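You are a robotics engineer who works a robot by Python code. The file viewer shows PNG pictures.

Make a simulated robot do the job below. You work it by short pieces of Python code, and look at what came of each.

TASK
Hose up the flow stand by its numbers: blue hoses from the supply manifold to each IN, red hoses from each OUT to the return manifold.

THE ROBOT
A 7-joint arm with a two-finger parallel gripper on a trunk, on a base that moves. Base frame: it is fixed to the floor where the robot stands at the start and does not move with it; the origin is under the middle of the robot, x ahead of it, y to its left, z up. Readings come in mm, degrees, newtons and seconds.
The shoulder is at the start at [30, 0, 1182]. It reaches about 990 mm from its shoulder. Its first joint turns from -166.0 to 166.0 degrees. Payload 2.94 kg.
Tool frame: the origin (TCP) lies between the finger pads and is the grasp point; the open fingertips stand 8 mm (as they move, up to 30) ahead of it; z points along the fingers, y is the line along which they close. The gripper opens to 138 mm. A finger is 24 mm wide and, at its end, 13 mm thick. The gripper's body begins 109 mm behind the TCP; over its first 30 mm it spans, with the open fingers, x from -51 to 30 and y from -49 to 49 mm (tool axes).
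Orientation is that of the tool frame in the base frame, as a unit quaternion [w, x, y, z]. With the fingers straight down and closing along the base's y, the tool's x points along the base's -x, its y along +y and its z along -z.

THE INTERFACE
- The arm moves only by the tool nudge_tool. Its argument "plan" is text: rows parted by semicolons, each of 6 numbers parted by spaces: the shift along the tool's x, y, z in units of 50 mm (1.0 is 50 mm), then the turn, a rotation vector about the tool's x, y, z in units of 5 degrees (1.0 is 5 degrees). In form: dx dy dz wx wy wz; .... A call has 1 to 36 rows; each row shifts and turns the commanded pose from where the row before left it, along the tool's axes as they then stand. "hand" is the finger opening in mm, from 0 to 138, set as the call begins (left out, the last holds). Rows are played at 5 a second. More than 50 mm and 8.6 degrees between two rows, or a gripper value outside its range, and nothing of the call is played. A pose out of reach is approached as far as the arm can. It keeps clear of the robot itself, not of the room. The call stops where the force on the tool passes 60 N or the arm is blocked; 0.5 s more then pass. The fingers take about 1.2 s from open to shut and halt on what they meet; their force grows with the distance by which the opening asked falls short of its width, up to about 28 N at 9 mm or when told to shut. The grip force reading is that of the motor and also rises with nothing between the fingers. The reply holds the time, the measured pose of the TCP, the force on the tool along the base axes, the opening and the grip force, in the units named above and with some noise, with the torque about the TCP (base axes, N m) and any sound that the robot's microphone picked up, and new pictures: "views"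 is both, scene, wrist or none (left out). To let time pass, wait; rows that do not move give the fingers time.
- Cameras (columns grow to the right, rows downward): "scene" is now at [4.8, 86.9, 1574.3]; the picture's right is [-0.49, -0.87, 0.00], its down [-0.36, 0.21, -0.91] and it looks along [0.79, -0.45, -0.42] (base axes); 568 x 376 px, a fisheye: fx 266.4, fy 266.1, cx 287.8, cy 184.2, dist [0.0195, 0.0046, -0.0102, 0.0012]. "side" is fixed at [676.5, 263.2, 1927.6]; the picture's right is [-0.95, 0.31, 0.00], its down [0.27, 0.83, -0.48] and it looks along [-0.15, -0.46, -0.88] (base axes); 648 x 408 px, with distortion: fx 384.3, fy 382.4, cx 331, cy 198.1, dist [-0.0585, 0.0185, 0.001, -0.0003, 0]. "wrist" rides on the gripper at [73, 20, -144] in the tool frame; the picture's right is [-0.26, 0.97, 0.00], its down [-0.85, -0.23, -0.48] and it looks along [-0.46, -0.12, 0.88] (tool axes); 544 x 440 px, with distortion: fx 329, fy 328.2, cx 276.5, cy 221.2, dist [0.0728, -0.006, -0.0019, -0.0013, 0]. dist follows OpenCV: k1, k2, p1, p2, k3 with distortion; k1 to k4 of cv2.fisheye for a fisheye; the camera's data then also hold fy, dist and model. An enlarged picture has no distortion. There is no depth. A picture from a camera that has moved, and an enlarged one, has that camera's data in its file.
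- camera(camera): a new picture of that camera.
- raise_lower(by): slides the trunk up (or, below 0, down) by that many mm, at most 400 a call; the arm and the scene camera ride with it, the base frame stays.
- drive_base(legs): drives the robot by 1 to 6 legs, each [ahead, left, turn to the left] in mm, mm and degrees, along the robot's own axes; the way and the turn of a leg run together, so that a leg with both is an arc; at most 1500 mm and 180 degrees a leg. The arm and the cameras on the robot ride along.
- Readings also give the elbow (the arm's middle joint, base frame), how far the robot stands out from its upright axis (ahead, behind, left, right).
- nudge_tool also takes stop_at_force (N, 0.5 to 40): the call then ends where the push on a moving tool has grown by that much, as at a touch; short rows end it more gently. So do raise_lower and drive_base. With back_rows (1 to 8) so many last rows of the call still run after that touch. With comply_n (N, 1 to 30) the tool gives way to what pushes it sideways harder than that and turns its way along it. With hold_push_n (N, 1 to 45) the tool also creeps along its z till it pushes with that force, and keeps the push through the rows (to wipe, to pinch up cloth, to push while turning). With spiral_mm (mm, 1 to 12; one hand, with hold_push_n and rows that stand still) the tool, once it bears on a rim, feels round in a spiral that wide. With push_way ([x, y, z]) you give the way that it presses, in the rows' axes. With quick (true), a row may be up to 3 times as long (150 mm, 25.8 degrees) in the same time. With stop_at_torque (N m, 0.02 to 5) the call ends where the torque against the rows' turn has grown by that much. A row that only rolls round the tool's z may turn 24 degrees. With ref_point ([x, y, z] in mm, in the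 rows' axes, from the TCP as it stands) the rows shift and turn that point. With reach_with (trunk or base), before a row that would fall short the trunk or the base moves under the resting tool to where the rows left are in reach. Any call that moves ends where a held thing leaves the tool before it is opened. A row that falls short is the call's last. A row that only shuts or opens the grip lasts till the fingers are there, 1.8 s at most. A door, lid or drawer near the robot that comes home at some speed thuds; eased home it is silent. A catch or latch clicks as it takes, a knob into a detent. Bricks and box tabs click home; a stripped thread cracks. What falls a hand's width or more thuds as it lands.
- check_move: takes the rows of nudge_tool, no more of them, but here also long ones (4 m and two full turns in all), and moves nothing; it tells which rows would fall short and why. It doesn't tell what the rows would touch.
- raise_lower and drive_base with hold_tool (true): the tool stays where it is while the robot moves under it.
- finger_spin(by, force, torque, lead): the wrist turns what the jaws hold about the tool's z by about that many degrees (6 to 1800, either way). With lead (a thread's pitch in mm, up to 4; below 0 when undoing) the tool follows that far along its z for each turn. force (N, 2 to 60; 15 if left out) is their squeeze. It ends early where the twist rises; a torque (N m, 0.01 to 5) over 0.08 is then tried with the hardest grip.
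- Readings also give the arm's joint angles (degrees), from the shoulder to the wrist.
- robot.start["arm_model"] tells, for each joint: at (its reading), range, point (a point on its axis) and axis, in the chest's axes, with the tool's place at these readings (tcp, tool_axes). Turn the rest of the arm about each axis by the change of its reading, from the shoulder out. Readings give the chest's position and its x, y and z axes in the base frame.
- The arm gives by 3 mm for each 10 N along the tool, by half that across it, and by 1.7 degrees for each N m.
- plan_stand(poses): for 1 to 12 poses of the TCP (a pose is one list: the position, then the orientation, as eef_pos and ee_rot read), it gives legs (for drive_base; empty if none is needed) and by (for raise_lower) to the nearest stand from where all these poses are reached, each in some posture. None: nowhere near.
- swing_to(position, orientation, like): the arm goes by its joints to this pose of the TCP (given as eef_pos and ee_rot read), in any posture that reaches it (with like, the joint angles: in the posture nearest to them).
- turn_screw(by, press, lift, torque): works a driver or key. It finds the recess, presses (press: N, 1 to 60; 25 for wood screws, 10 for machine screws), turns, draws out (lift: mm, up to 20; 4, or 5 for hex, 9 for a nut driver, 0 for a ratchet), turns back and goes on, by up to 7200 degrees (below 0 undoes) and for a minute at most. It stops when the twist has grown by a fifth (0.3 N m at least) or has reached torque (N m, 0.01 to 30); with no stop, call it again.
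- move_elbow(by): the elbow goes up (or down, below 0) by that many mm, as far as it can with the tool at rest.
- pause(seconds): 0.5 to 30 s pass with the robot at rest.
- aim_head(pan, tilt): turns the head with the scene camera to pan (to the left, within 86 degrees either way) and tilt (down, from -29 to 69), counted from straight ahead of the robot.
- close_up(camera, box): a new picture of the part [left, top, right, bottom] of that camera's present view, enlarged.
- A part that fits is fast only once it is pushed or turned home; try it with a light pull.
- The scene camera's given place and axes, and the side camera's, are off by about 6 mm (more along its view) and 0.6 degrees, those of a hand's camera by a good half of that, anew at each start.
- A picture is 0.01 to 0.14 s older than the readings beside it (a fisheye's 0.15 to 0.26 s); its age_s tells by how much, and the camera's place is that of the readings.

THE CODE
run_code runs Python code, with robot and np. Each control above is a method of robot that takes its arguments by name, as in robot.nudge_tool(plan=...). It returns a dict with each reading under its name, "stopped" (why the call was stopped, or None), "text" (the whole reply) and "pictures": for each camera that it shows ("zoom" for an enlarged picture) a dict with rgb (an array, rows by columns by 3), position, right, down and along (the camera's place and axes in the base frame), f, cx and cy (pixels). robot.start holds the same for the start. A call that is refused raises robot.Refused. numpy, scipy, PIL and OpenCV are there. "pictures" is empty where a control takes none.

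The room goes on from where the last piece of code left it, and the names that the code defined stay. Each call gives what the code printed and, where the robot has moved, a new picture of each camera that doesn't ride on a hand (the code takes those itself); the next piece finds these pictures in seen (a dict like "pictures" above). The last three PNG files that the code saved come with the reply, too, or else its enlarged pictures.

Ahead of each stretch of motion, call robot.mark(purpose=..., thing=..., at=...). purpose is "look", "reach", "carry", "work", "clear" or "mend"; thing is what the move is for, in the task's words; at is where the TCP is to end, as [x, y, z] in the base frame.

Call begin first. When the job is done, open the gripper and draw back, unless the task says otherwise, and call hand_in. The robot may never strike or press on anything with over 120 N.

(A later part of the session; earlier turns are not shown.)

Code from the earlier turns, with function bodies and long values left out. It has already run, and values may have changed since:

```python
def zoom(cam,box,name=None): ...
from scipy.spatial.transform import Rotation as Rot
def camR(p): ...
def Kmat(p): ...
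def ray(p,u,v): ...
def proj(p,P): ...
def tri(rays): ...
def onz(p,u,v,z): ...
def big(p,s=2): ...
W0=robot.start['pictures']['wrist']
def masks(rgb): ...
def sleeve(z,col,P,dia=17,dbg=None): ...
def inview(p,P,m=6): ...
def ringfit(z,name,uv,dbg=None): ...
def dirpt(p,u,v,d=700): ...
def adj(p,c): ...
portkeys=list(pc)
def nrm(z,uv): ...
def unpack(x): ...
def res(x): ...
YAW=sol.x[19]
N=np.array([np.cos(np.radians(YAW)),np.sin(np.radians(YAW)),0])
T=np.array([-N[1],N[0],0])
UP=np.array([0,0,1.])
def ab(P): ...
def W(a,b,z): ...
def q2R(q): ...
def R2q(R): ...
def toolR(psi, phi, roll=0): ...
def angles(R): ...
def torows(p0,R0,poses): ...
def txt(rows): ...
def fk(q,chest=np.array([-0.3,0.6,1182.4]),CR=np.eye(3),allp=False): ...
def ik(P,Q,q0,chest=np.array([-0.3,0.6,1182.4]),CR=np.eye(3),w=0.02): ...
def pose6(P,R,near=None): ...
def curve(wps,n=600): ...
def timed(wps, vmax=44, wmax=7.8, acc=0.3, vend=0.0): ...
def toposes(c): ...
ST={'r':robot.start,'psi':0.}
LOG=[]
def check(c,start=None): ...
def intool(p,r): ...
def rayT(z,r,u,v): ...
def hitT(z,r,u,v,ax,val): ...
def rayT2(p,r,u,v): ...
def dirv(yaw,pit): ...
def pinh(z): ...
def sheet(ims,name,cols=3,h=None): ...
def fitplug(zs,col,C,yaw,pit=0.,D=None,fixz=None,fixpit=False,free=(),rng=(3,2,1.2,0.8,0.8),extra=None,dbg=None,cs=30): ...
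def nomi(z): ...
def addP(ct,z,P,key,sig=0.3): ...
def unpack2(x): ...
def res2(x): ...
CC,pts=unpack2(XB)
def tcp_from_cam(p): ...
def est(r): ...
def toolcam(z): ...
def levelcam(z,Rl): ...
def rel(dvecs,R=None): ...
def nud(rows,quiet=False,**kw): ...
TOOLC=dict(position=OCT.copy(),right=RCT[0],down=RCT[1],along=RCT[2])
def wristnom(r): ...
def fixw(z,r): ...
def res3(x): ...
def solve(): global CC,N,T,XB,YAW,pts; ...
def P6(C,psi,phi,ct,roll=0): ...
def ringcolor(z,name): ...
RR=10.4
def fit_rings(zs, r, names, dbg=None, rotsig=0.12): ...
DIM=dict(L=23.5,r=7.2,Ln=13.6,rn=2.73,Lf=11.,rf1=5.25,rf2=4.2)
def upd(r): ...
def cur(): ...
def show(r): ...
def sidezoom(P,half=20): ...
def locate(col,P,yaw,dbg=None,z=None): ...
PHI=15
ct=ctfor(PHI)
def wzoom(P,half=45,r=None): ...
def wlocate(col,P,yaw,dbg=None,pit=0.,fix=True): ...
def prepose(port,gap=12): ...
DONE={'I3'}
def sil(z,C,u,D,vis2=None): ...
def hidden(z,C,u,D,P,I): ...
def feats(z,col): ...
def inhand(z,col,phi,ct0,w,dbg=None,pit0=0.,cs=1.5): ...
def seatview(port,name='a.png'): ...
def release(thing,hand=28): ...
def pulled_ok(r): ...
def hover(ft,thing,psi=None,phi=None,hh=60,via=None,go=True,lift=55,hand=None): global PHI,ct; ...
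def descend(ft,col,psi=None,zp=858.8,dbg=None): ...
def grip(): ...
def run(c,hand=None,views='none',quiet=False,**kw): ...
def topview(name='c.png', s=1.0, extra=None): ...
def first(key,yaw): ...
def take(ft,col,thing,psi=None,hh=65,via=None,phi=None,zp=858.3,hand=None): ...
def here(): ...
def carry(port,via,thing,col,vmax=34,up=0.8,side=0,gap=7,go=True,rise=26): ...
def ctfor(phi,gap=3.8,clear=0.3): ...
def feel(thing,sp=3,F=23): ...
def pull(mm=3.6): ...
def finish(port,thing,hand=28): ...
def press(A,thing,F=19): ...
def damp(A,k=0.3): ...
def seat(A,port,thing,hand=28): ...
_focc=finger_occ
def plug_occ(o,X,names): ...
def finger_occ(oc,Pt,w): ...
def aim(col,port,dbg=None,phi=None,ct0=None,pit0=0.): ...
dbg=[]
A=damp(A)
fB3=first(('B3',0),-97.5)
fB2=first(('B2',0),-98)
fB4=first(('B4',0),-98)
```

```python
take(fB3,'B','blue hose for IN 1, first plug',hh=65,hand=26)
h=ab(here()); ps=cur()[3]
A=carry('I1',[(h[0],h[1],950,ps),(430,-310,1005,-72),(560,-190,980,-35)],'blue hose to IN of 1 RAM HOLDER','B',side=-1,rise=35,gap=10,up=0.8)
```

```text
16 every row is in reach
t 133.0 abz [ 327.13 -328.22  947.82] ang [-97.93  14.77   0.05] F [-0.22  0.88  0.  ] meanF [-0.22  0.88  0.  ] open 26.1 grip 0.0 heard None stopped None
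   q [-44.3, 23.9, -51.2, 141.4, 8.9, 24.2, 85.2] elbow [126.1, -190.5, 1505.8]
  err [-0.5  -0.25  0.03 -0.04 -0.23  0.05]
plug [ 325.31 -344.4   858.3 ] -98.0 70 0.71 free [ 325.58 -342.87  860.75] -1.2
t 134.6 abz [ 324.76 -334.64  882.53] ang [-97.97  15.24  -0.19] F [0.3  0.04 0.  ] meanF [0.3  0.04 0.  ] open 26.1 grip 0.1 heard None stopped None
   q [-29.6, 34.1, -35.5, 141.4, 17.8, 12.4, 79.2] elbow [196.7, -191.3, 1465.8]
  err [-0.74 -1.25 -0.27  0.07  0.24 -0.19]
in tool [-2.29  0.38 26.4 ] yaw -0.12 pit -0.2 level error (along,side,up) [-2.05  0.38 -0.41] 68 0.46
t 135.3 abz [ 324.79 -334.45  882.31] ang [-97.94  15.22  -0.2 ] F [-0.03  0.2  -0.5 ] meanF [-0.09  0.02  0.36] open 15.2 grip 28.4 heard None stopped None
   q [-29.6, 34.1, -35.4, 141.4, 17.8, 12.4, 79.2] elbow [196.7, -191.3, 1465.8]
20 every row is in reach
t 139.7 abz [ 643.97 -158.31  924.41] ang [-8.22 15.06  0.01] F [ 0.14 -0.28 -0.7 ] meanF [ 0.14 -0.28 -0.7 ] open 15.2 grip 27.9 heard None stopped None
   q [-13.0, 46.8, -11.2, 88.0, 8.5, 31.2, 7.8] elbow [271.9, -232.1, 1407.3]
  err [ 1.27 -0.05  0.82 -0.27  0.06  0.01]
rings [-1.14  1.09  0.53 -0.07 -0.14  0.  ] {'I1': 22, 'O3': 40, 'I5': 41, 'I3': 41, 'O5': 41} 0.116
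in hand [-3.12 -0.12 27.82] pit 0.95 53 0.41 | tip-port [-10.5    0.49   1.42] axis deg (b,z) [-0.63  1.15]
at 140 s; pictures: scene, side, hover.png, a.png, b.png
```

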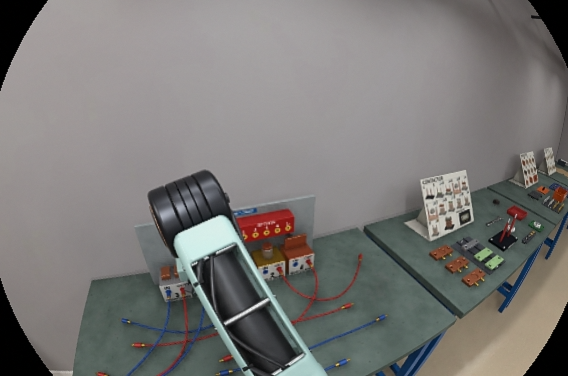

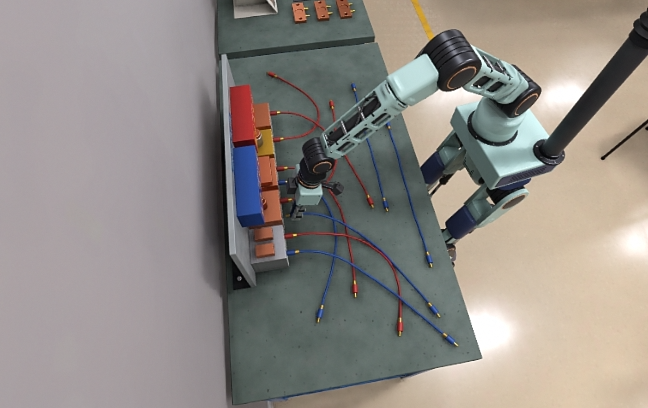

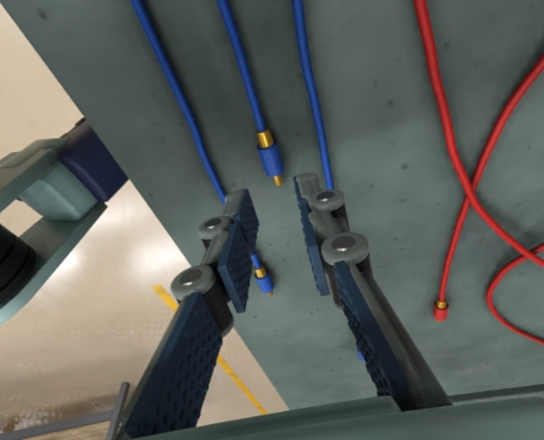

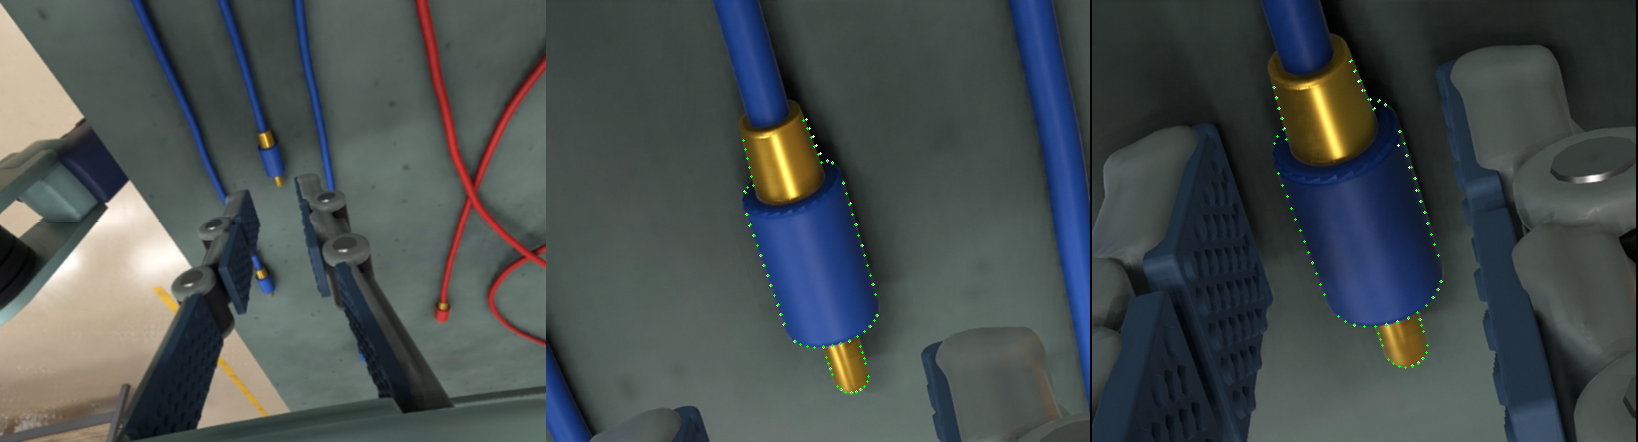

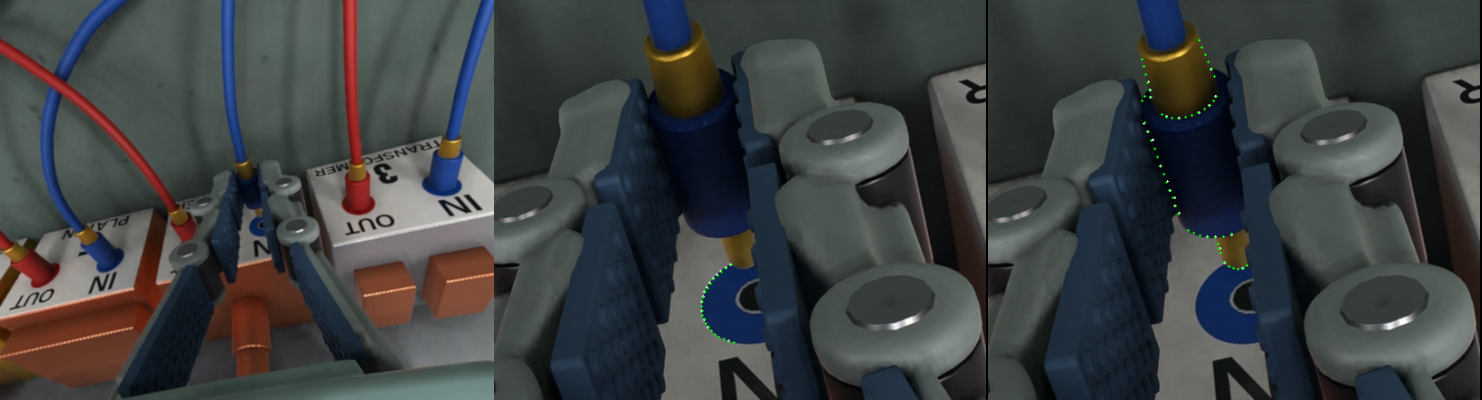

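```python
A=damp(A); A['off'][2]-=0.25
seat(A,'I1','blue hose into IN of 1 RAM HOLDER')
_=topview()
```

```text
t 143.2 abz [ 667.39 -158.42  925.17] ang [-7.99 14.36  0.1 ] F [-4.05 -0.67  1.9 ] meanF [-4.05 -0.67  1.9 ] open 15.2 grip 28.2 heard snap stopped stopped in row 14: the force on the tool changed by as much as was asked; the commanded pose now lies on the row's line, as far along as the tool got
   q [-11.5, 50.2, -10.8, 80.8, 8.5, 35.7, 7.3] elbow [284.3, -235.1, 1387.8]
went [23.42 -0.11  0.75] depth 12.9 planned lateral [-0.45 -0.62]
t 144.1 abz [ 667.03 -158.34  925.85] ang [-7.99 15.44  0.05] F [ 4.84  0.78 -3.  ] meanF [ 5.32  0.53 -3.37] open 15.2 grip 28.0 heard None stopped None
   q [-11.9, 49.4, -10.9, 82.6, 8.4, 33.6, 7.4] elbow [279.6, -232.0, 1389.0]
pull moved [-0.36  0.08  0.69]
t 145.6 abz [ 667.43 -158.32  925.45] ang [-8.07 15.44  0.05] F [-0.33 -0.55  0.1 ] meanF [0.05 0.02 0.51] open 27.7 grip 0.0 heard None stopped None
   q [-11.9, 49.6, -10.9, 82.4, 8.4, 33.7, 7.5] elbow [283.3, -232.8, 1390.9]
SEATED
seated vs pre [23.46 -0.01  1.04]
at 146 s; pictures: scene, side, a.png, c.png
```

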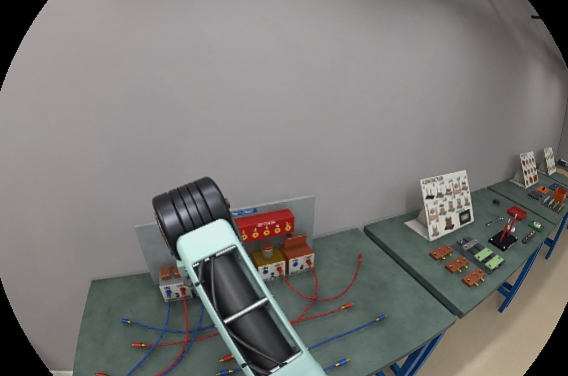

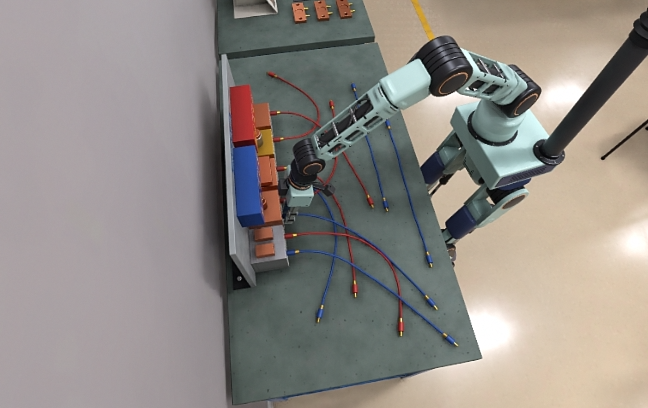

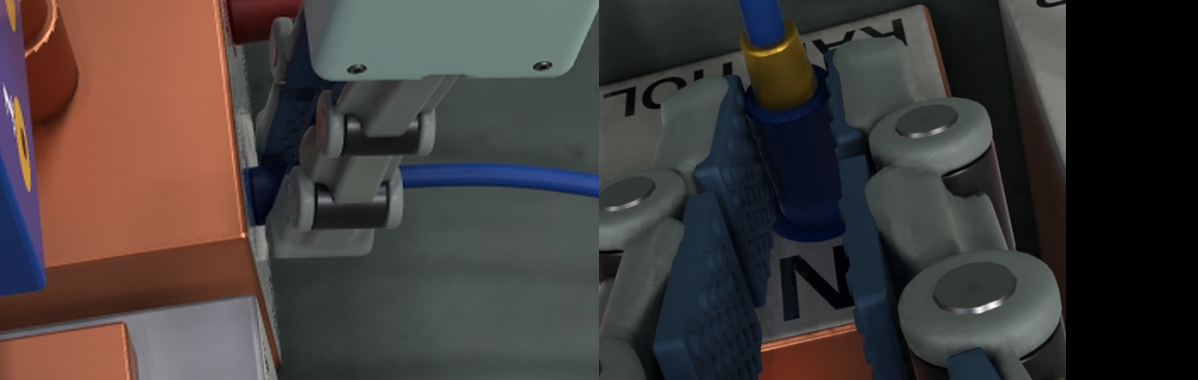

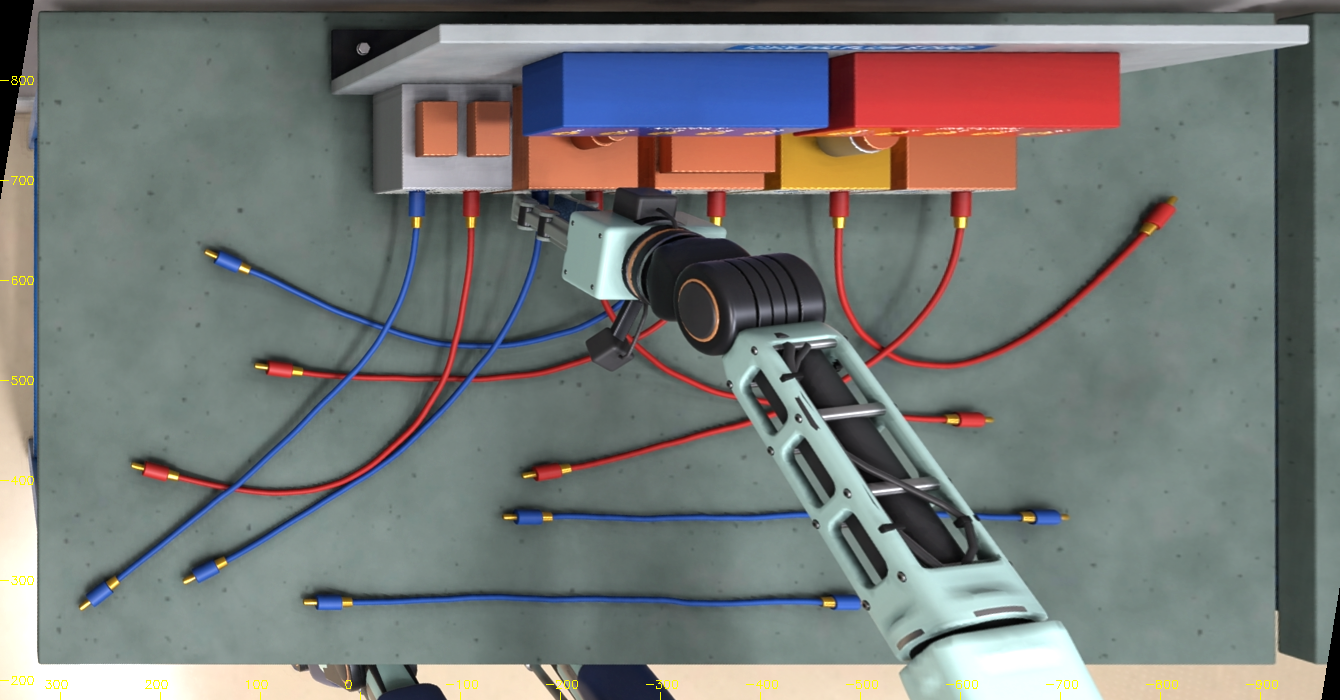

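```python
def press(A,thing,F=19):
    off=A['off']; gap=-off[0]; cor=-T*off[1]-UP*(off[2]-0.75)
    ST['Pa']=ST['P'].copy()
    robot.mark(purpose='work',thing=thing,at=[float(x) for x in ST['P']+cor+N*(gap+12.6)])
    g=max(gap,1.0)
    d=[N*g*0.2+cor,N*g*0.35,N*g*0.3,N*(g*0.15+1.2)]+[N*2.8]*4+[N*2.6]*8
    r=nud(rel(d,ST['R']),stop_at_force=F,views='wrist')
    w=ab(ST['P']-ST['Pa']); ST['depth']=w[0]-gap; print('went',w,'depth',round(w[0]-gap,1),'planned lateral',ab(cor)[1:])
    return r
fB2['C']+=-N*1.5-T*3
take(fB2,'B','blue hose for IN 4, first plug',hh=65,hand=27)
h=ab(here()); ps=cur()[3]
A=carry('I4',[(h[0],h[1],945,ps),(460,-640,990,-70),(565,-535,975,-35)],'blue hose to IN of 4 BUS CLAMP','B',side=-1,rise=35,gap=10,up=1.3)
```

```text
19 every row is in reach
t 149.6 abz [ 363.64 -671.97  948.81] ang [-97.86  14.82  -0.41] F [-0.01  0.1  -0.3 ] meanF [-0.01  0.1  -0.3 ] open 27.7 grip 0.2 heard None stopped None
   q [21.6, 38.2, -37.4, 110.3, 22.9, 29.3, 27.9] elbow [206.8, -396.9, 1445.8]
  err [-0.82 -0.33  1.01  0.22 -0.18 -0.41]
plug [ 365.57 -683.04  858.3 ] -98.0 72 0.78 free [ 365.86 -681.39  861.04] -1.4
t 151.2 abz [ 365.46 -672.38  882.98] ang [-98.33  15.03   0.02] F [-0.38  0.55 -0.1 ] meanF [-0.38  0.55 -0.1 ] open 27.7 grip 0.1 heard None stopped None
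   q [26.7, 45.2, -30.6, 110.2, 27.4, 21.2, 25.8] elbow [228.9, -425.0, 1415.7]
  err [-0.18 -0.41  0.19 -0.36  0.03  0.02]
in tool [-3.83  0.51 27.66] yaw 0.36 pit -0.11 level error (along,side,up) [-0.24  0.51 -1.23] 68 0.47
t 151.9 abz [ 365.5  -672.36  883.03] ang [-98.3   15.03   0.02] F [-0.06 -1.02  0.2 ] meanF [ 0.09 -0.24  0.33] open 15.0 grip 28.1 heard None stopped None
   q [26.7, 45.2, -30.6, 110.2, 27.4, 21.2, 25.7] elbow [228.9, -425.0, 1415.7]
20 every row is in reach
t 156.2 abz [ 641.43 -509.91  923.19] ang [-7.64 14.82  0.  ] F [ 0.66 -0.41 -0.7 ] meanF [ 0.66 -0.41 -0.7 ] open 15.0 grip 27.7 heard None stopped None
   q [27.8, 50.3, -4.2, 80.4, 15.0, 36.5, -33.5] elbow [253.2, -429.3, 1387.1]
  err [-0.92  2.69 -0.91  0.3  -0.18  0.  ]
rings [-0.98 -0.02 -1.13 -0.08 -0.15  0.03] {'I4': 26, 'O2': 41, 'I2': 60} 0.102
in hand [-3.87 -0.02 28.41] pit 0.64 49 0.51 | tip-port [-11.94   2.46  -2.08] axis deg (b,z) [0.28 0.62]
at 156 s; pictures: scene, side, hover.png, a.png, b.png
```

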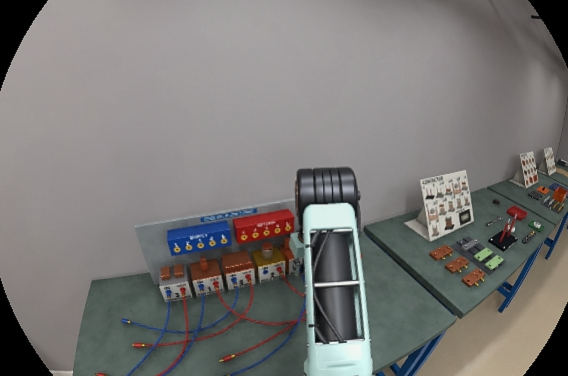

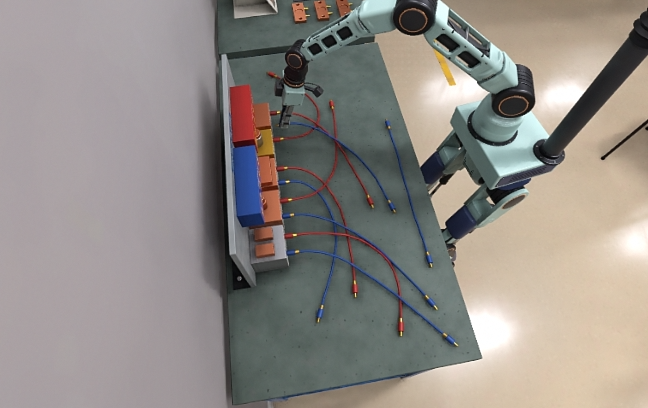

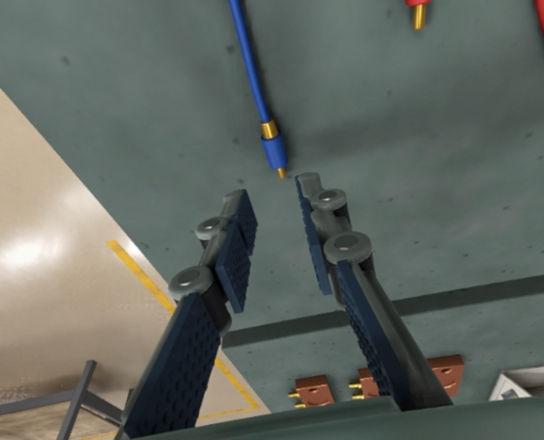

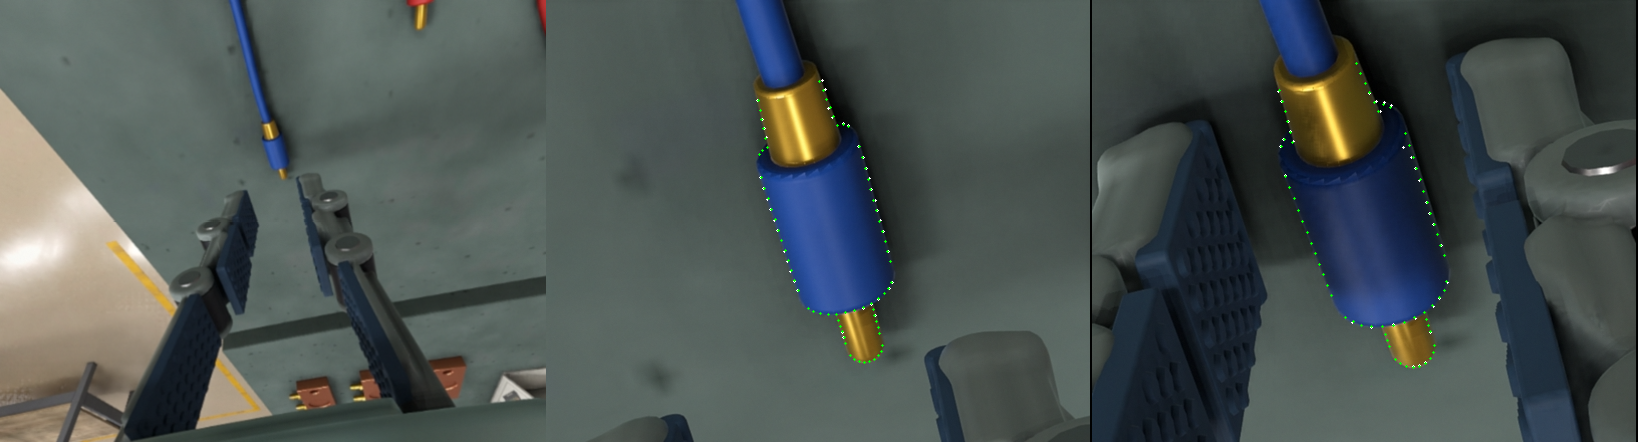

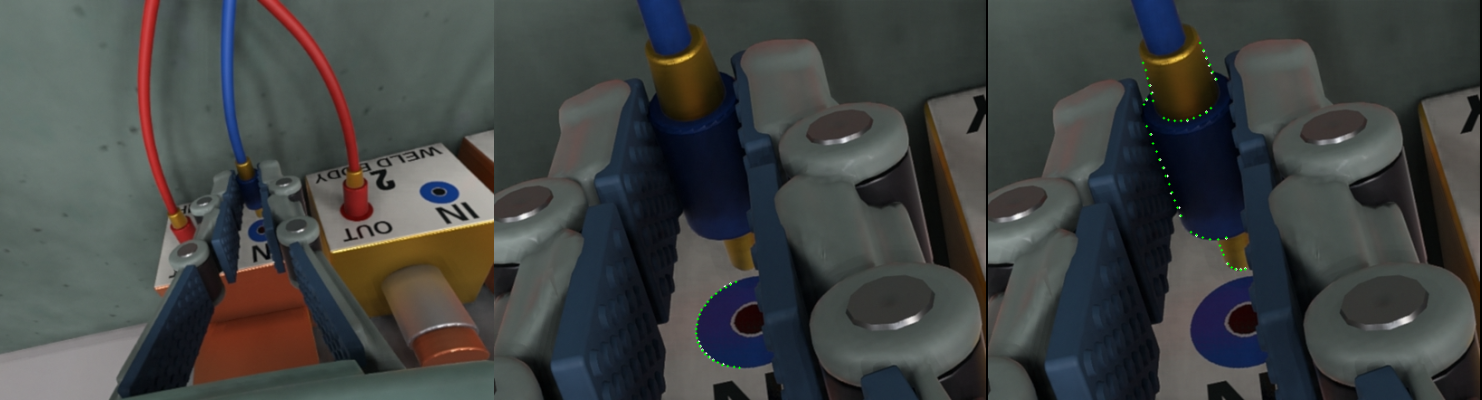

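```python
A['off'][2]+=0.2
seat(A,'I4','blue hose into IN of 4 BUS CLAMP')
_=topview()
```

```text
t 159.3 abz [ 666.61 -513.12  925.86] ang [-7.53 14.1   0.03] F [-3.28  0.35 -0.3 ] meanF [-3.28  0.35 -0.3 ] open 15.0 grip 28.3 heard snap stopped stopped in row 13: the force on the tool changed by as much as was asked; the commanded pose now lies on the row's line, as far along as the tool got
   q [26.7, 54.1, -5.1, 72.0, 14.1, 41.7, -31.2] elbow [265.2, -430.3, 1367.9]
went [25.17 -3.21  2.67] depth 13.2 planned lateral [-2.46  2.63]
t 160.2 abz [ 666.36 -512.66  925.62] ang [-7.49 15.29  0.08] F [ 5.5   1.07 -4.8 ] meanF [ 5.44  0.73 -4.86] open 15.0 grip 27.8 heard None stopped None
   q [27.4, 53.1, -4.3, 74.2, 14.7, 39.4, -32.4] elbow [263.1, -429.7, 1370.6]
pull moved [-0.24  0.46 -0.24]
t 161.7 abz [ 666.61 -512.5   925.46] ang [-7.55 15.28  0.12] F [-0.47 -0.27 -0.5 ] meanF [ 0.22  0.17 -0.32] open 27.4 grip 0.1 heard None stopped None
   q [27.3, 53.4, -4.3, 73.8, 14.7, 39.6, -32.2] elbow [262.9, -431.2, 1369.5]
SEATED
seated vs pre [25.18 -2.6   2.27]
at 162 s; pictures: scene, side, a.png, c.png
```

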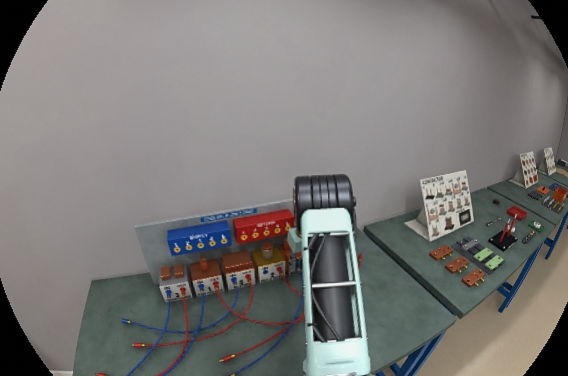

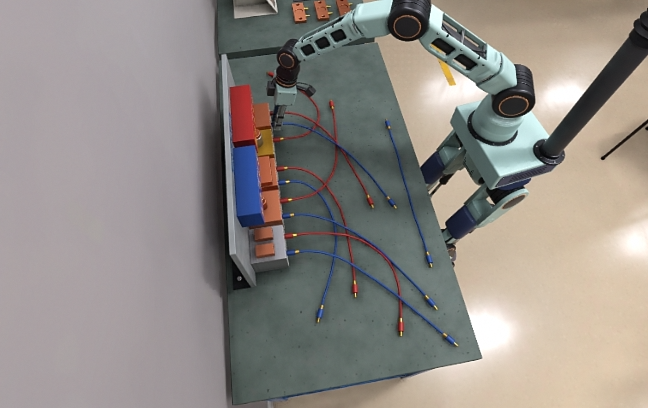

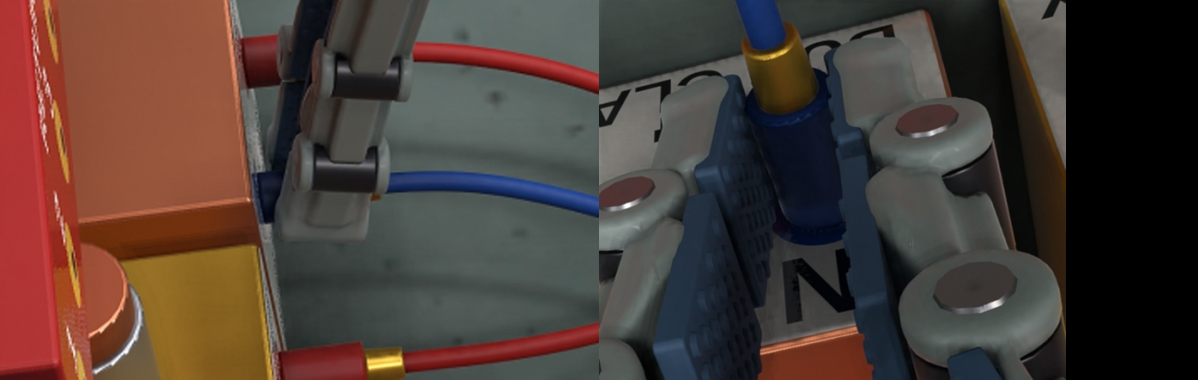

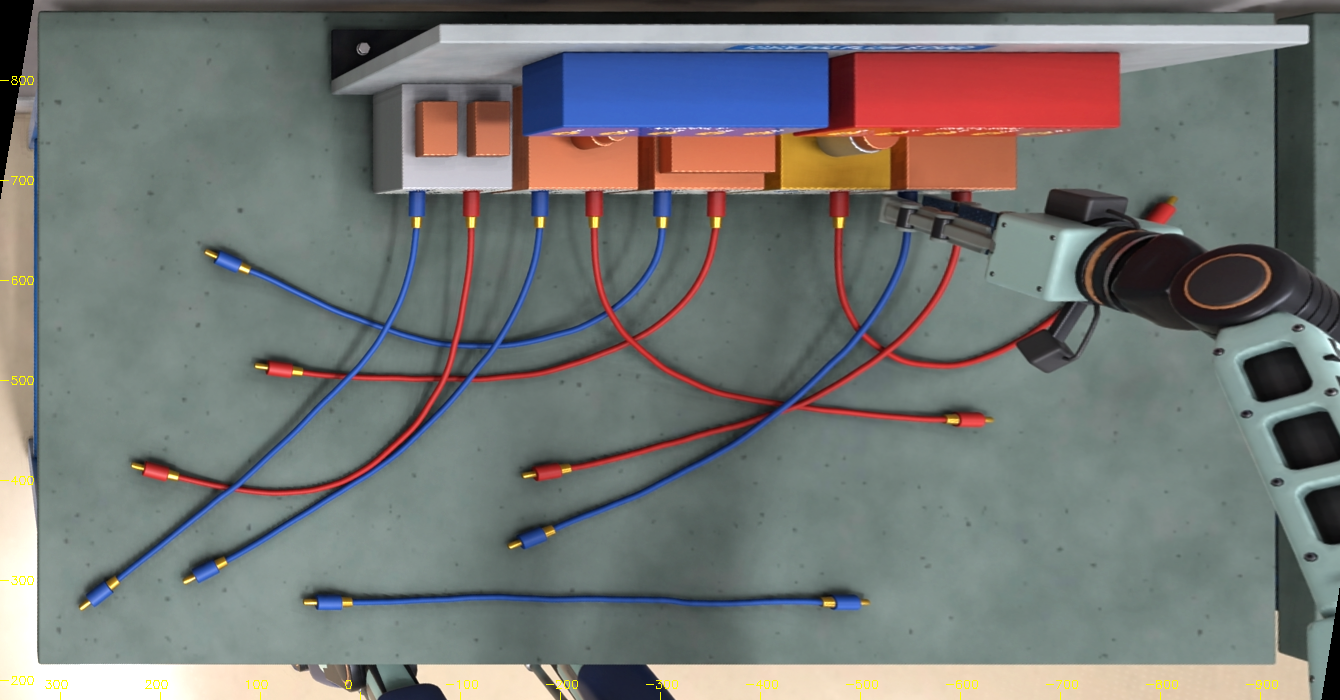

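```python
def blendR(Ra,Rb,g): return Ra@Rot.from_rotvec(g*Rot.from_matrix(Ra.T@Rb).as_rotvec()).as_matrix()
ST['Rc']=blendR(toolR(YAW+0.2,15,0),ST['R'],0.3); ST['Pc']=None
def run(c,hand=None,views='none',quiet=False,**kw):
    Pm=ST['P']+ST.pop('bias',0)
    P=Pm if ST.get('Pc') is None else 0.5*(Pm+ST['Pc']); R=ST['R'] if ST.get('Rc') is None else ST['Rc']
    rows=torows(P,R,toposes(c))
    if hand is not None: kw['hand']=hand
    r=robot.nudge_tool(plan=txt(rows),views=views,**kw); upd(r)
    if r['stopped'] is None: ST['Pc']=np.array(c[-1][:3]); ST['Rc']=blendR(toolR(*c[-1][3:]),ST['R'],0.3)
    else: ST['Pc']=None; ST['Rc']=None
    if not quiet: show(r); print('  err',ab((cur()-c[-1])[:3]),(cur()-c[-1])[3:])
    return r
def nud(rows,quiet=False,**kw):
    r=robot.nudge_tool(plan=txt(rows),**kw); upd(r)
    if np.abs(rows).max()>0 or 'hold_push_n' in kw: ST['Pc']=None
    if 'hold_push_n' in kw or np.abs(rows[:,3:]).max()>0: ST['Rc']=None
    if not quiet: show(r)
    return r
fB4['C']+=-N*1.5-T*3
take(fB4,'B','blue hose for IN 2, first plug',hh=60,hand=27,zp=857.8)
h=ab(here()); ps=cur()[3]
A=carry('I2',[(h[0]+10,h[1],965,ps),(400,-465,1030,-70),(555,-405,995,-33)],'blue hose to IN of 2 WELD BODY','B',side=-1,rise=35,gap=10,up=1.5)
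```

```text
16 every row is in reach
t 165.1 abz [ 278.27 -474.27  943.88] ang [-98.14  15.29   0.08] F [ 0.27 -0.47 -0.8 ] meanF [ 0.27 -0.47 -0.8 ] open 27.4 grip 0.0 heard None stopped None
   q [-15.6, 22.6, -52.4, 145.6, 17.0, 13.9, 48.3] elbow [148.7, -271.7, 1508.1]
  err [-1.29 -1.13  1.09] [0.08 0.29 0.08]
plug [ 280.5  -483.22  858.3 ] -97.9 72 0.6 free [ 280.67 -482.09  860.14] -1.0
t 166.8 abz [ 280.4  -472.11  884.1 ] ang [-98.13  15.31   0.1 ] F [-0.14  0.28 -0.2 ] meanF [-0.14  0.28 -0.2 ] open 27.7 grip 0.1 heard None stopped None
   q [4.2, 30.9, -30.0, 145.2, 24.4, 1.7, 44.0] elbow [199.4, -320.9, 1478.2]
  err [-0.09  0.01  1.8 ] [-0.24  0.31  0.1 ]
in tool [-3.91  0.51 28.78] yaw 0.14 pit -0.11 level error (along,side,up) [ 0.13  0.51 -2.29] 68 0.45
Traceback (most recent call last):
  File "code63", line 20, in <module>
    take(fB4,'B','blue hose for IN 2, first plug',hh=60,hand=27,zp=857.8)
    ~~~~^^^^^^^^^^^^^^^^^^^^^^^^^^^^^^^^^^^^^^^^^^^^^^^^^^^^^^^^^^^^^^^^^
  File "code43", line 11, in take
    assert abs(e[0])<2.2 and abs(e[1])<4 and abs(e[2])<2.2 and abs(dy)<4
           ^^^^^^^^^^^^^^^^^^^^^^^^^^^^^^^^^^^^^^^^^^^^^^^^^^^^^^^^^^^^^
AssertionError
at 167 s; pictures: scene, side, hover.png, a.png
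```

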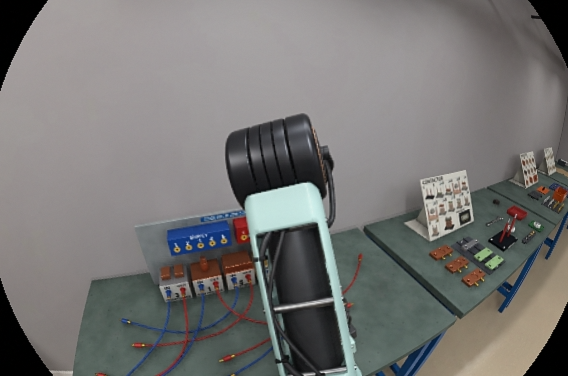

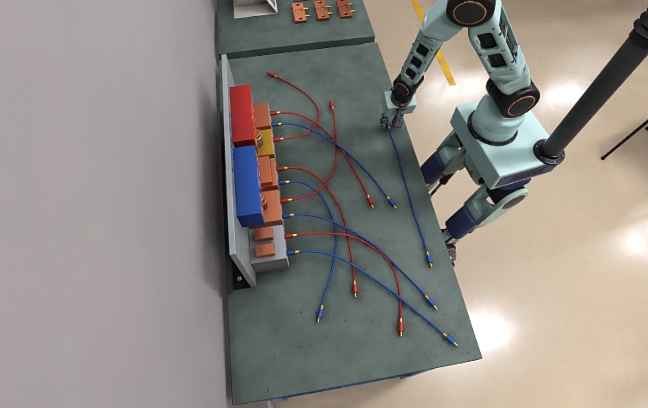

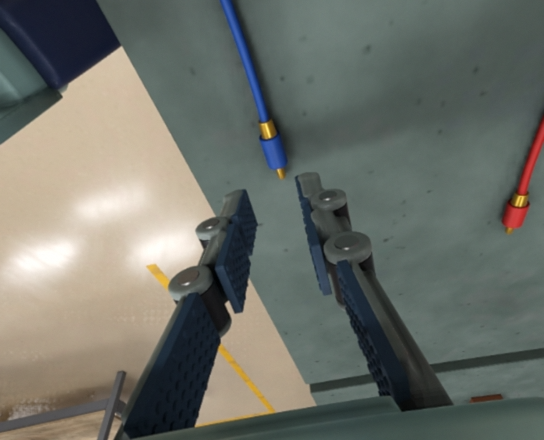

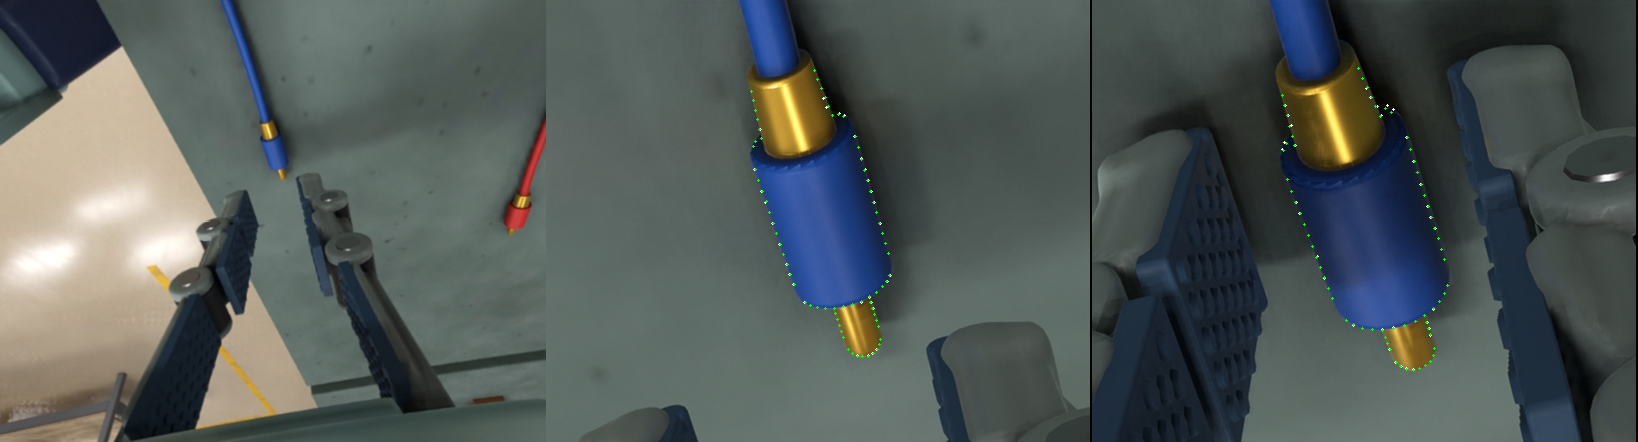

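```python
r=nud(rel([-UP*2.0],ST['R']))
grip()
h=ab(here()); ps=cur()[3]
A=carry('I2',[(h[0]+10,h[1],965,ps),(400,-465,1030,-70),(555,-405,995,-33)],'blue hose to IN of 2 WELD BODY','B',side=-1,rise=35,gap=10,up=1.5)
```

```text
t 167.2 abz [ 280.24 -471.47  881.49] ang [-98.07  15.19   0.11] F [-0.13  0.18 -0.5 ] meanF [-0.13  0.18 -0.5 ] open 27.7 grip 0.0 heard None stopped None
   q [4.8, 31.1, -29.3, 145.2, 24.4, 1.3, 44.0] elbow [201.5, -324.2, 1475.0]
t 168.0 abz [ 279.63 -471.94  881.7 ] ang [-98.05  15.2    0.09] F [-0.56 -1.09  0.1 ] meanF [ 0.04  0.21 -0.07] open 14.6 grip 27.6 heard None stopped None
   q [4.8, 31.1, -29.3, 145.2, 24.4, 1.3, 44.0] elbow [201.5, -324.2, 1475.0]
21 every row is in reach
t 172.6 abz [ 643.1  -394.91  923.85] ang [-8.26 14.67  0.05] F [ 1.02  0.65 -0.1 ] meanF [ 1.02  0.65 -0.1 ] open 14.6 grip 28.1 heard None stopped None
   q [9.3, 46.9, -14.6, 88.9, 24.8, 32.8, -29.3] elbow [272.2, -340.9, 1403.8]
  err [ 0.38 -0.47 -0.45] [-0.31 -0.33  0.05]
rings [-1.26 -0.18 -0.82 -0.1  -0.05 -0.01] {'I2': 17, 'O5': 41, 'I4': 39, 'I5': 41, 'O4': 39} 0.09
in hand [-4.6   0.   26.98] pit 0.71 49 0.48 | tip-port [-10.48  -1.36   0.17] axis deg (b,z) [-0.55  0.45]
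at 173 s; pictures: scene, side, b.png
```

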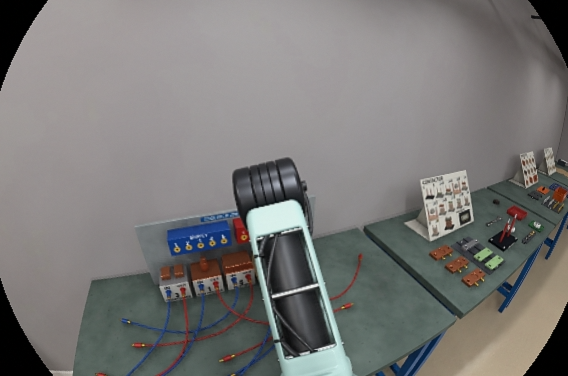

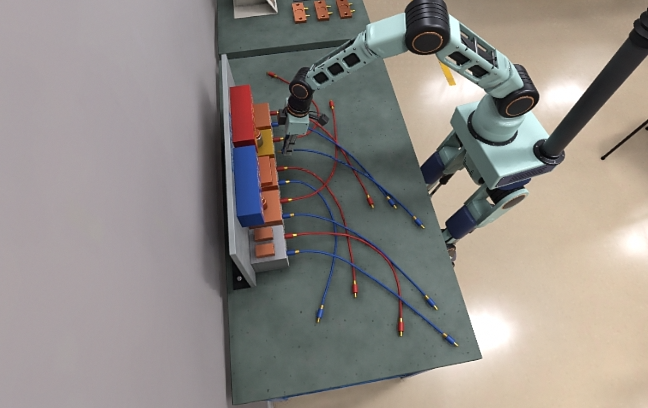

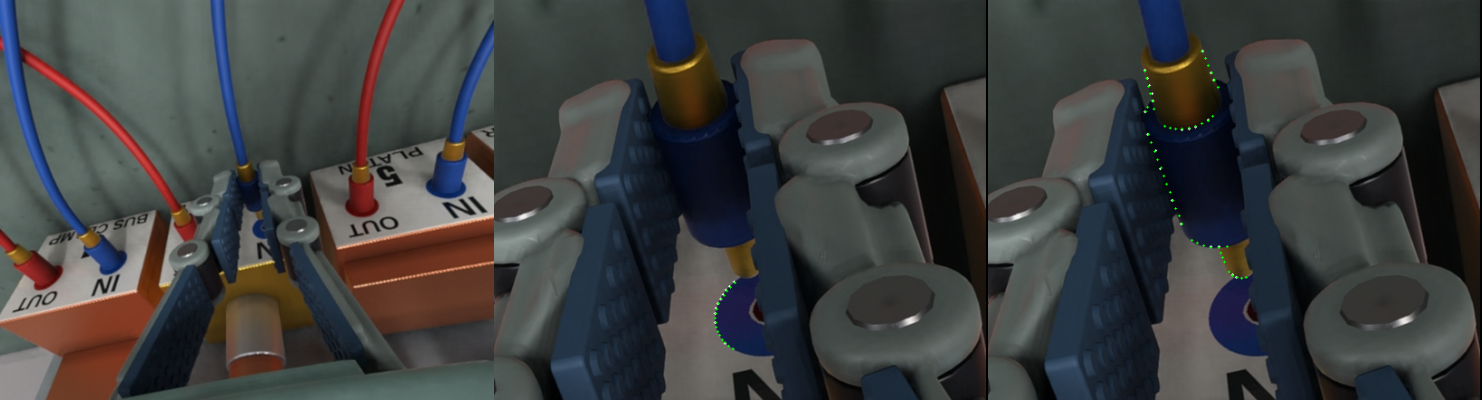

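```python
seat(damp(A),'I2','blue hose into IN of 2 WELD BODY')
_=topview(); print(sorted(DONE))
```

```text
t 175.0 abz [ 653.35 -394.37  922.69] ang [-8.16 13.66 -0.03] F [-4.41 -0.21 -0.9 ] meanF [-4.41 -0.21 -0.9 ] open 14.6 grip 28.1 heard None stopped stopped in row 9: the force on the tool changed by as much as was asked; the commanded pose now lies on the row's line, as far along as the tool got
   q [8.8, 48.9, -15.3, 85.0, 23.9, 35.8, -27.6] elbow [279.2, -342.9, 1395.9]
went [10.26  0.54 -1.16] depth -0.2 planned lateral [1.22 0.58]
NO SNAP
['I1', 'I3', 'I4', 'I5', 'O1', 'O2', 'O3', 'O4', 'O5']
at 175 s; pictures: scene, side, a.png, c.png
```

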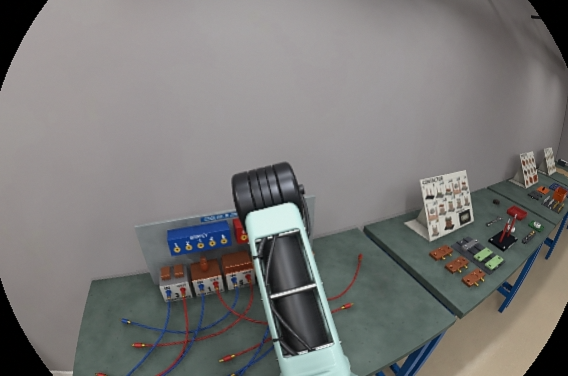

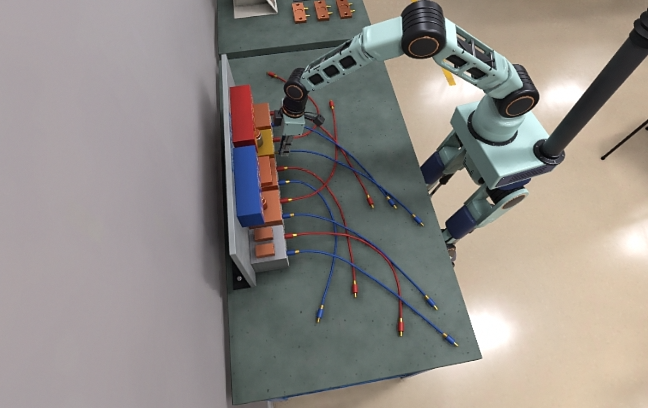

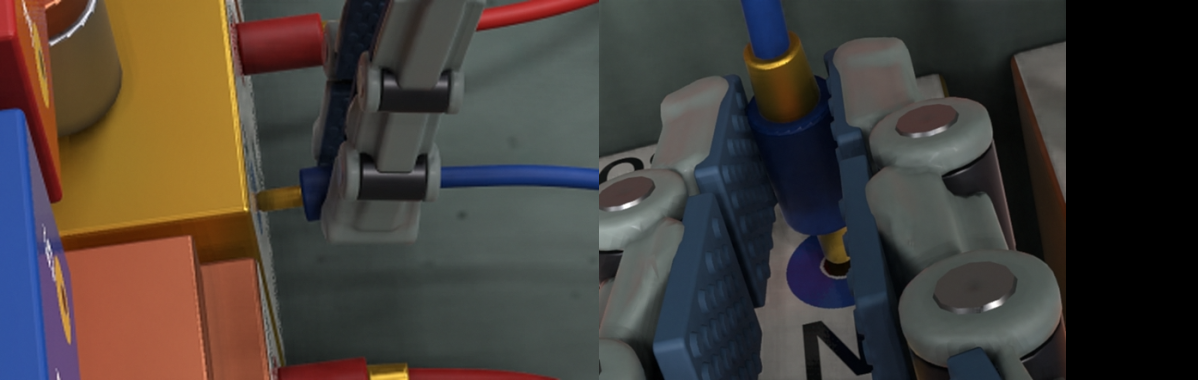

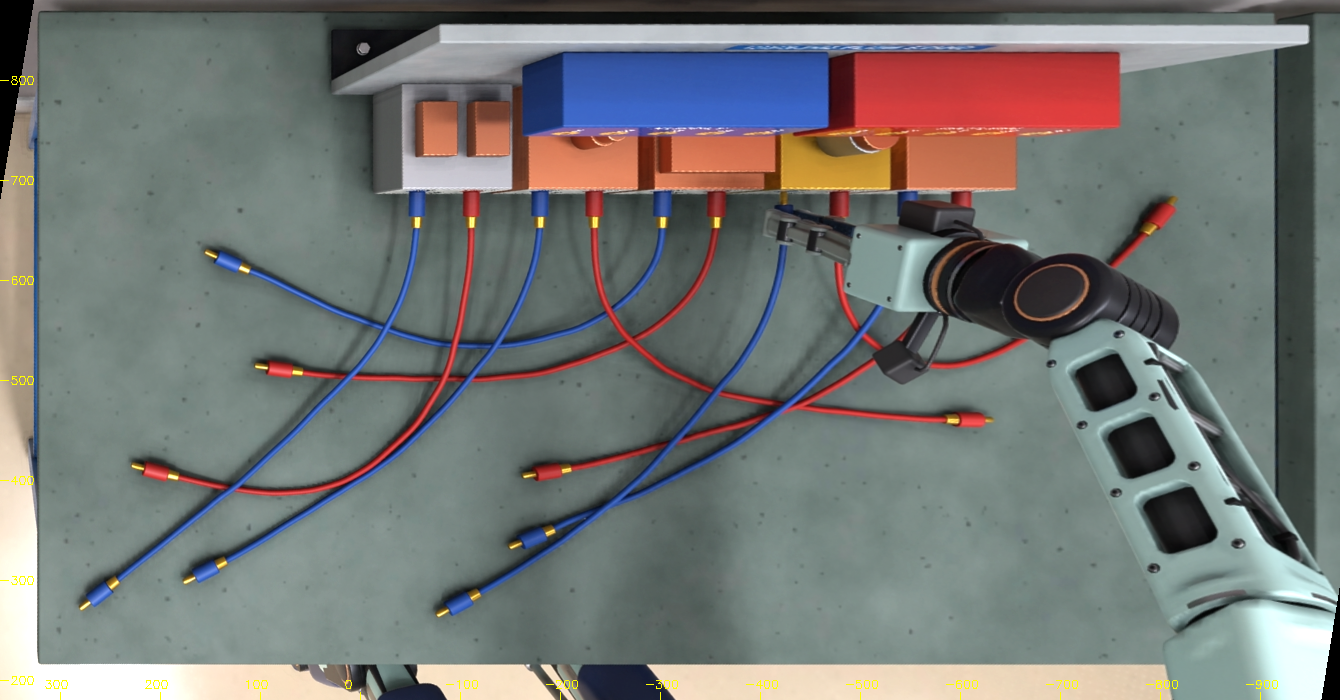

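```python
Aold=A
dbg=[]; A=aim('B','I2',dbg)
print('ring-based tool motion',ab(A['fr']['P']-Aold['fr']['P']),'tip motion with the old in-hand pose',ab(A['fr']['P']+A['fr']['R']@Aold['ih']['tip']-pts['I2']))
z=zoom('wrist',[265,210,305,255]); sheet([dbg[-1],z['rgb']],'a.png',2)
for L_ in LOG[-3:]: print(L_['time'],L_['chest position'],L_['chest axes'][0],L_['trunk travel left (down, up)'],L_['joint angles'],L_['torque'])
```

```text
rings [-0.89  0.58 -0.21 -0.02 -0.11 -0.01] {'I2': 21, 'O5': 41, 'I4': 41, 'I5': 41, 'O4': 41} 0.104
in hand [-4.49 -0.05 27.17] pit -0.18 49 0.71 | tip-port [-0.36  0.15 -1.55] axis deg (b,z) [-0.53 -1.41]
ring-based tool motion [10.62  1.53 -0.5 ] tip motion with the old in-hand pose [-0.28  0.23 -0.95]
168.0 [-39.8, -286.7, 1182.8] [1.0, 0.0, 0.0] [-404.0, 50.0] [4.8, 31.1, -29.3, 145.2, 24.4, 1.3, 44.0] [0.02, -0.03, -0.02]
172.6 [-39.8, -286.7, 1182.8] [1.0, 0.0, 0.0] [-404.0, 50.0] [9.3, 46.9, -14.6, 88.9, 24.8, 32.8, -29.3] [0.01, -0.01, -0.04]
175.0 [-39.9, -286.5, 1182.8] [1.0, 0.0, 0.0003] [-404.0, 50.0] [8.8, 48.9, -15.3, 85.0, 23.9, 35.8, -27.6] [0.0, 0.11, -0.02]
at 175 s; pictures: a.png
```

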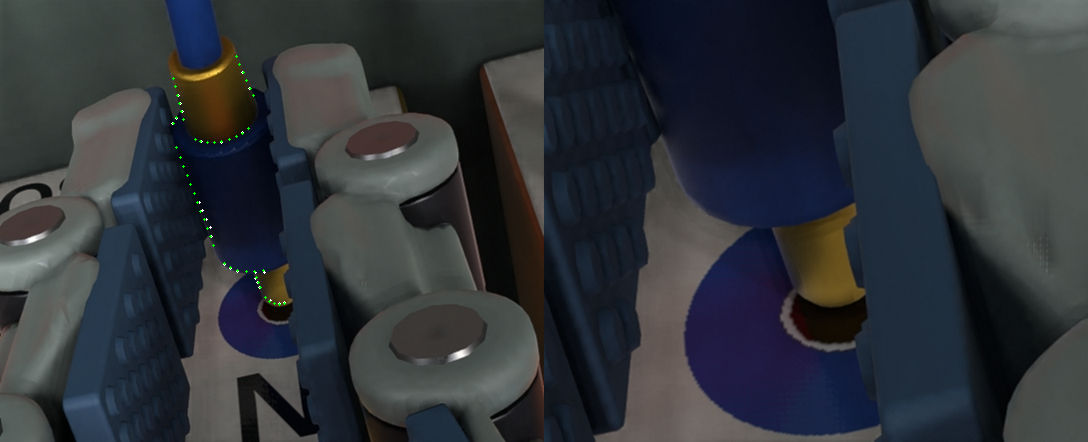

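```python
dbg=[]; SE={}
for k in ['I3','O3','I1','O1','I5','O5']:
    C=pts[k]-N*DIM['L']/2; z=sidezoom(C,14); z['occ']=lambda X,k=k:(X-pts[k])@N>-2.5
    ft=fitplug([z],'B' if k[0]=='I' else 'R',C,YAW,fixz=C[2],fixpit=True,dbg=dbg,rng=(2,1.2,0.8,0.8)); SE[k]=ab(ft['C']-C); print(k,SE[k],round(ft['yaw']-YAW,2),ft['n'],ft['rms'])
def sidetip(col,C0_,u,dbg=None):
    # only the nipple and the sleeve's front show from the side
    z=sidezoom(C0_+u*15,12); z['occ']=lambda X:(X-C0_)@u<DIM['L']/2-1.5
    yaw=np.degrees(np.arctan2(u[1],u[0])); pit=np.degrees(np.arcsin(u[2]))
    return fitplug([z],col,C0_,yaw,pit,fixz=C0_[2],fixpit=True,extra=lambda C,v:(v-u)[:2]/0.0005,dbg=dbg,rng=(2.5,1.5,0.9,0.9))
Cw=A['fr']['P']+A['fr']['R']@A['ih']['ct']; uw=A['fr']['R']@A['ih']['ut']
ft=sidetip('B',Cw,uw,dbg); print('held: side - wrist',ab(ft['C']-Cw),ft['n'],ft['rms'],'wrist centre',ab(Cw-pts['I2']))
sheet([d[60:350,150:500] for d in dbg],'a.png',4)
```

```text
I3 [-0. -0.  0.] -0.0 0 99
O3 [0. 0. 0.] -0.0 32 0.78
I1 [0. 0. 0.] 0.0 0 99
O1 [0. 0. 0.] -0.0 0 99
I5 [ 0. -0.  0.] 0.0 0 99
O5 [-0.52  0.47  0.  ] -0.74 33 0.45
held: side - wrist [-2.13  0.78  0.  ] 23 0.9 wrist centre [-25.8    0.38  -0.93]
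at 175 s; pictures: a.png
```

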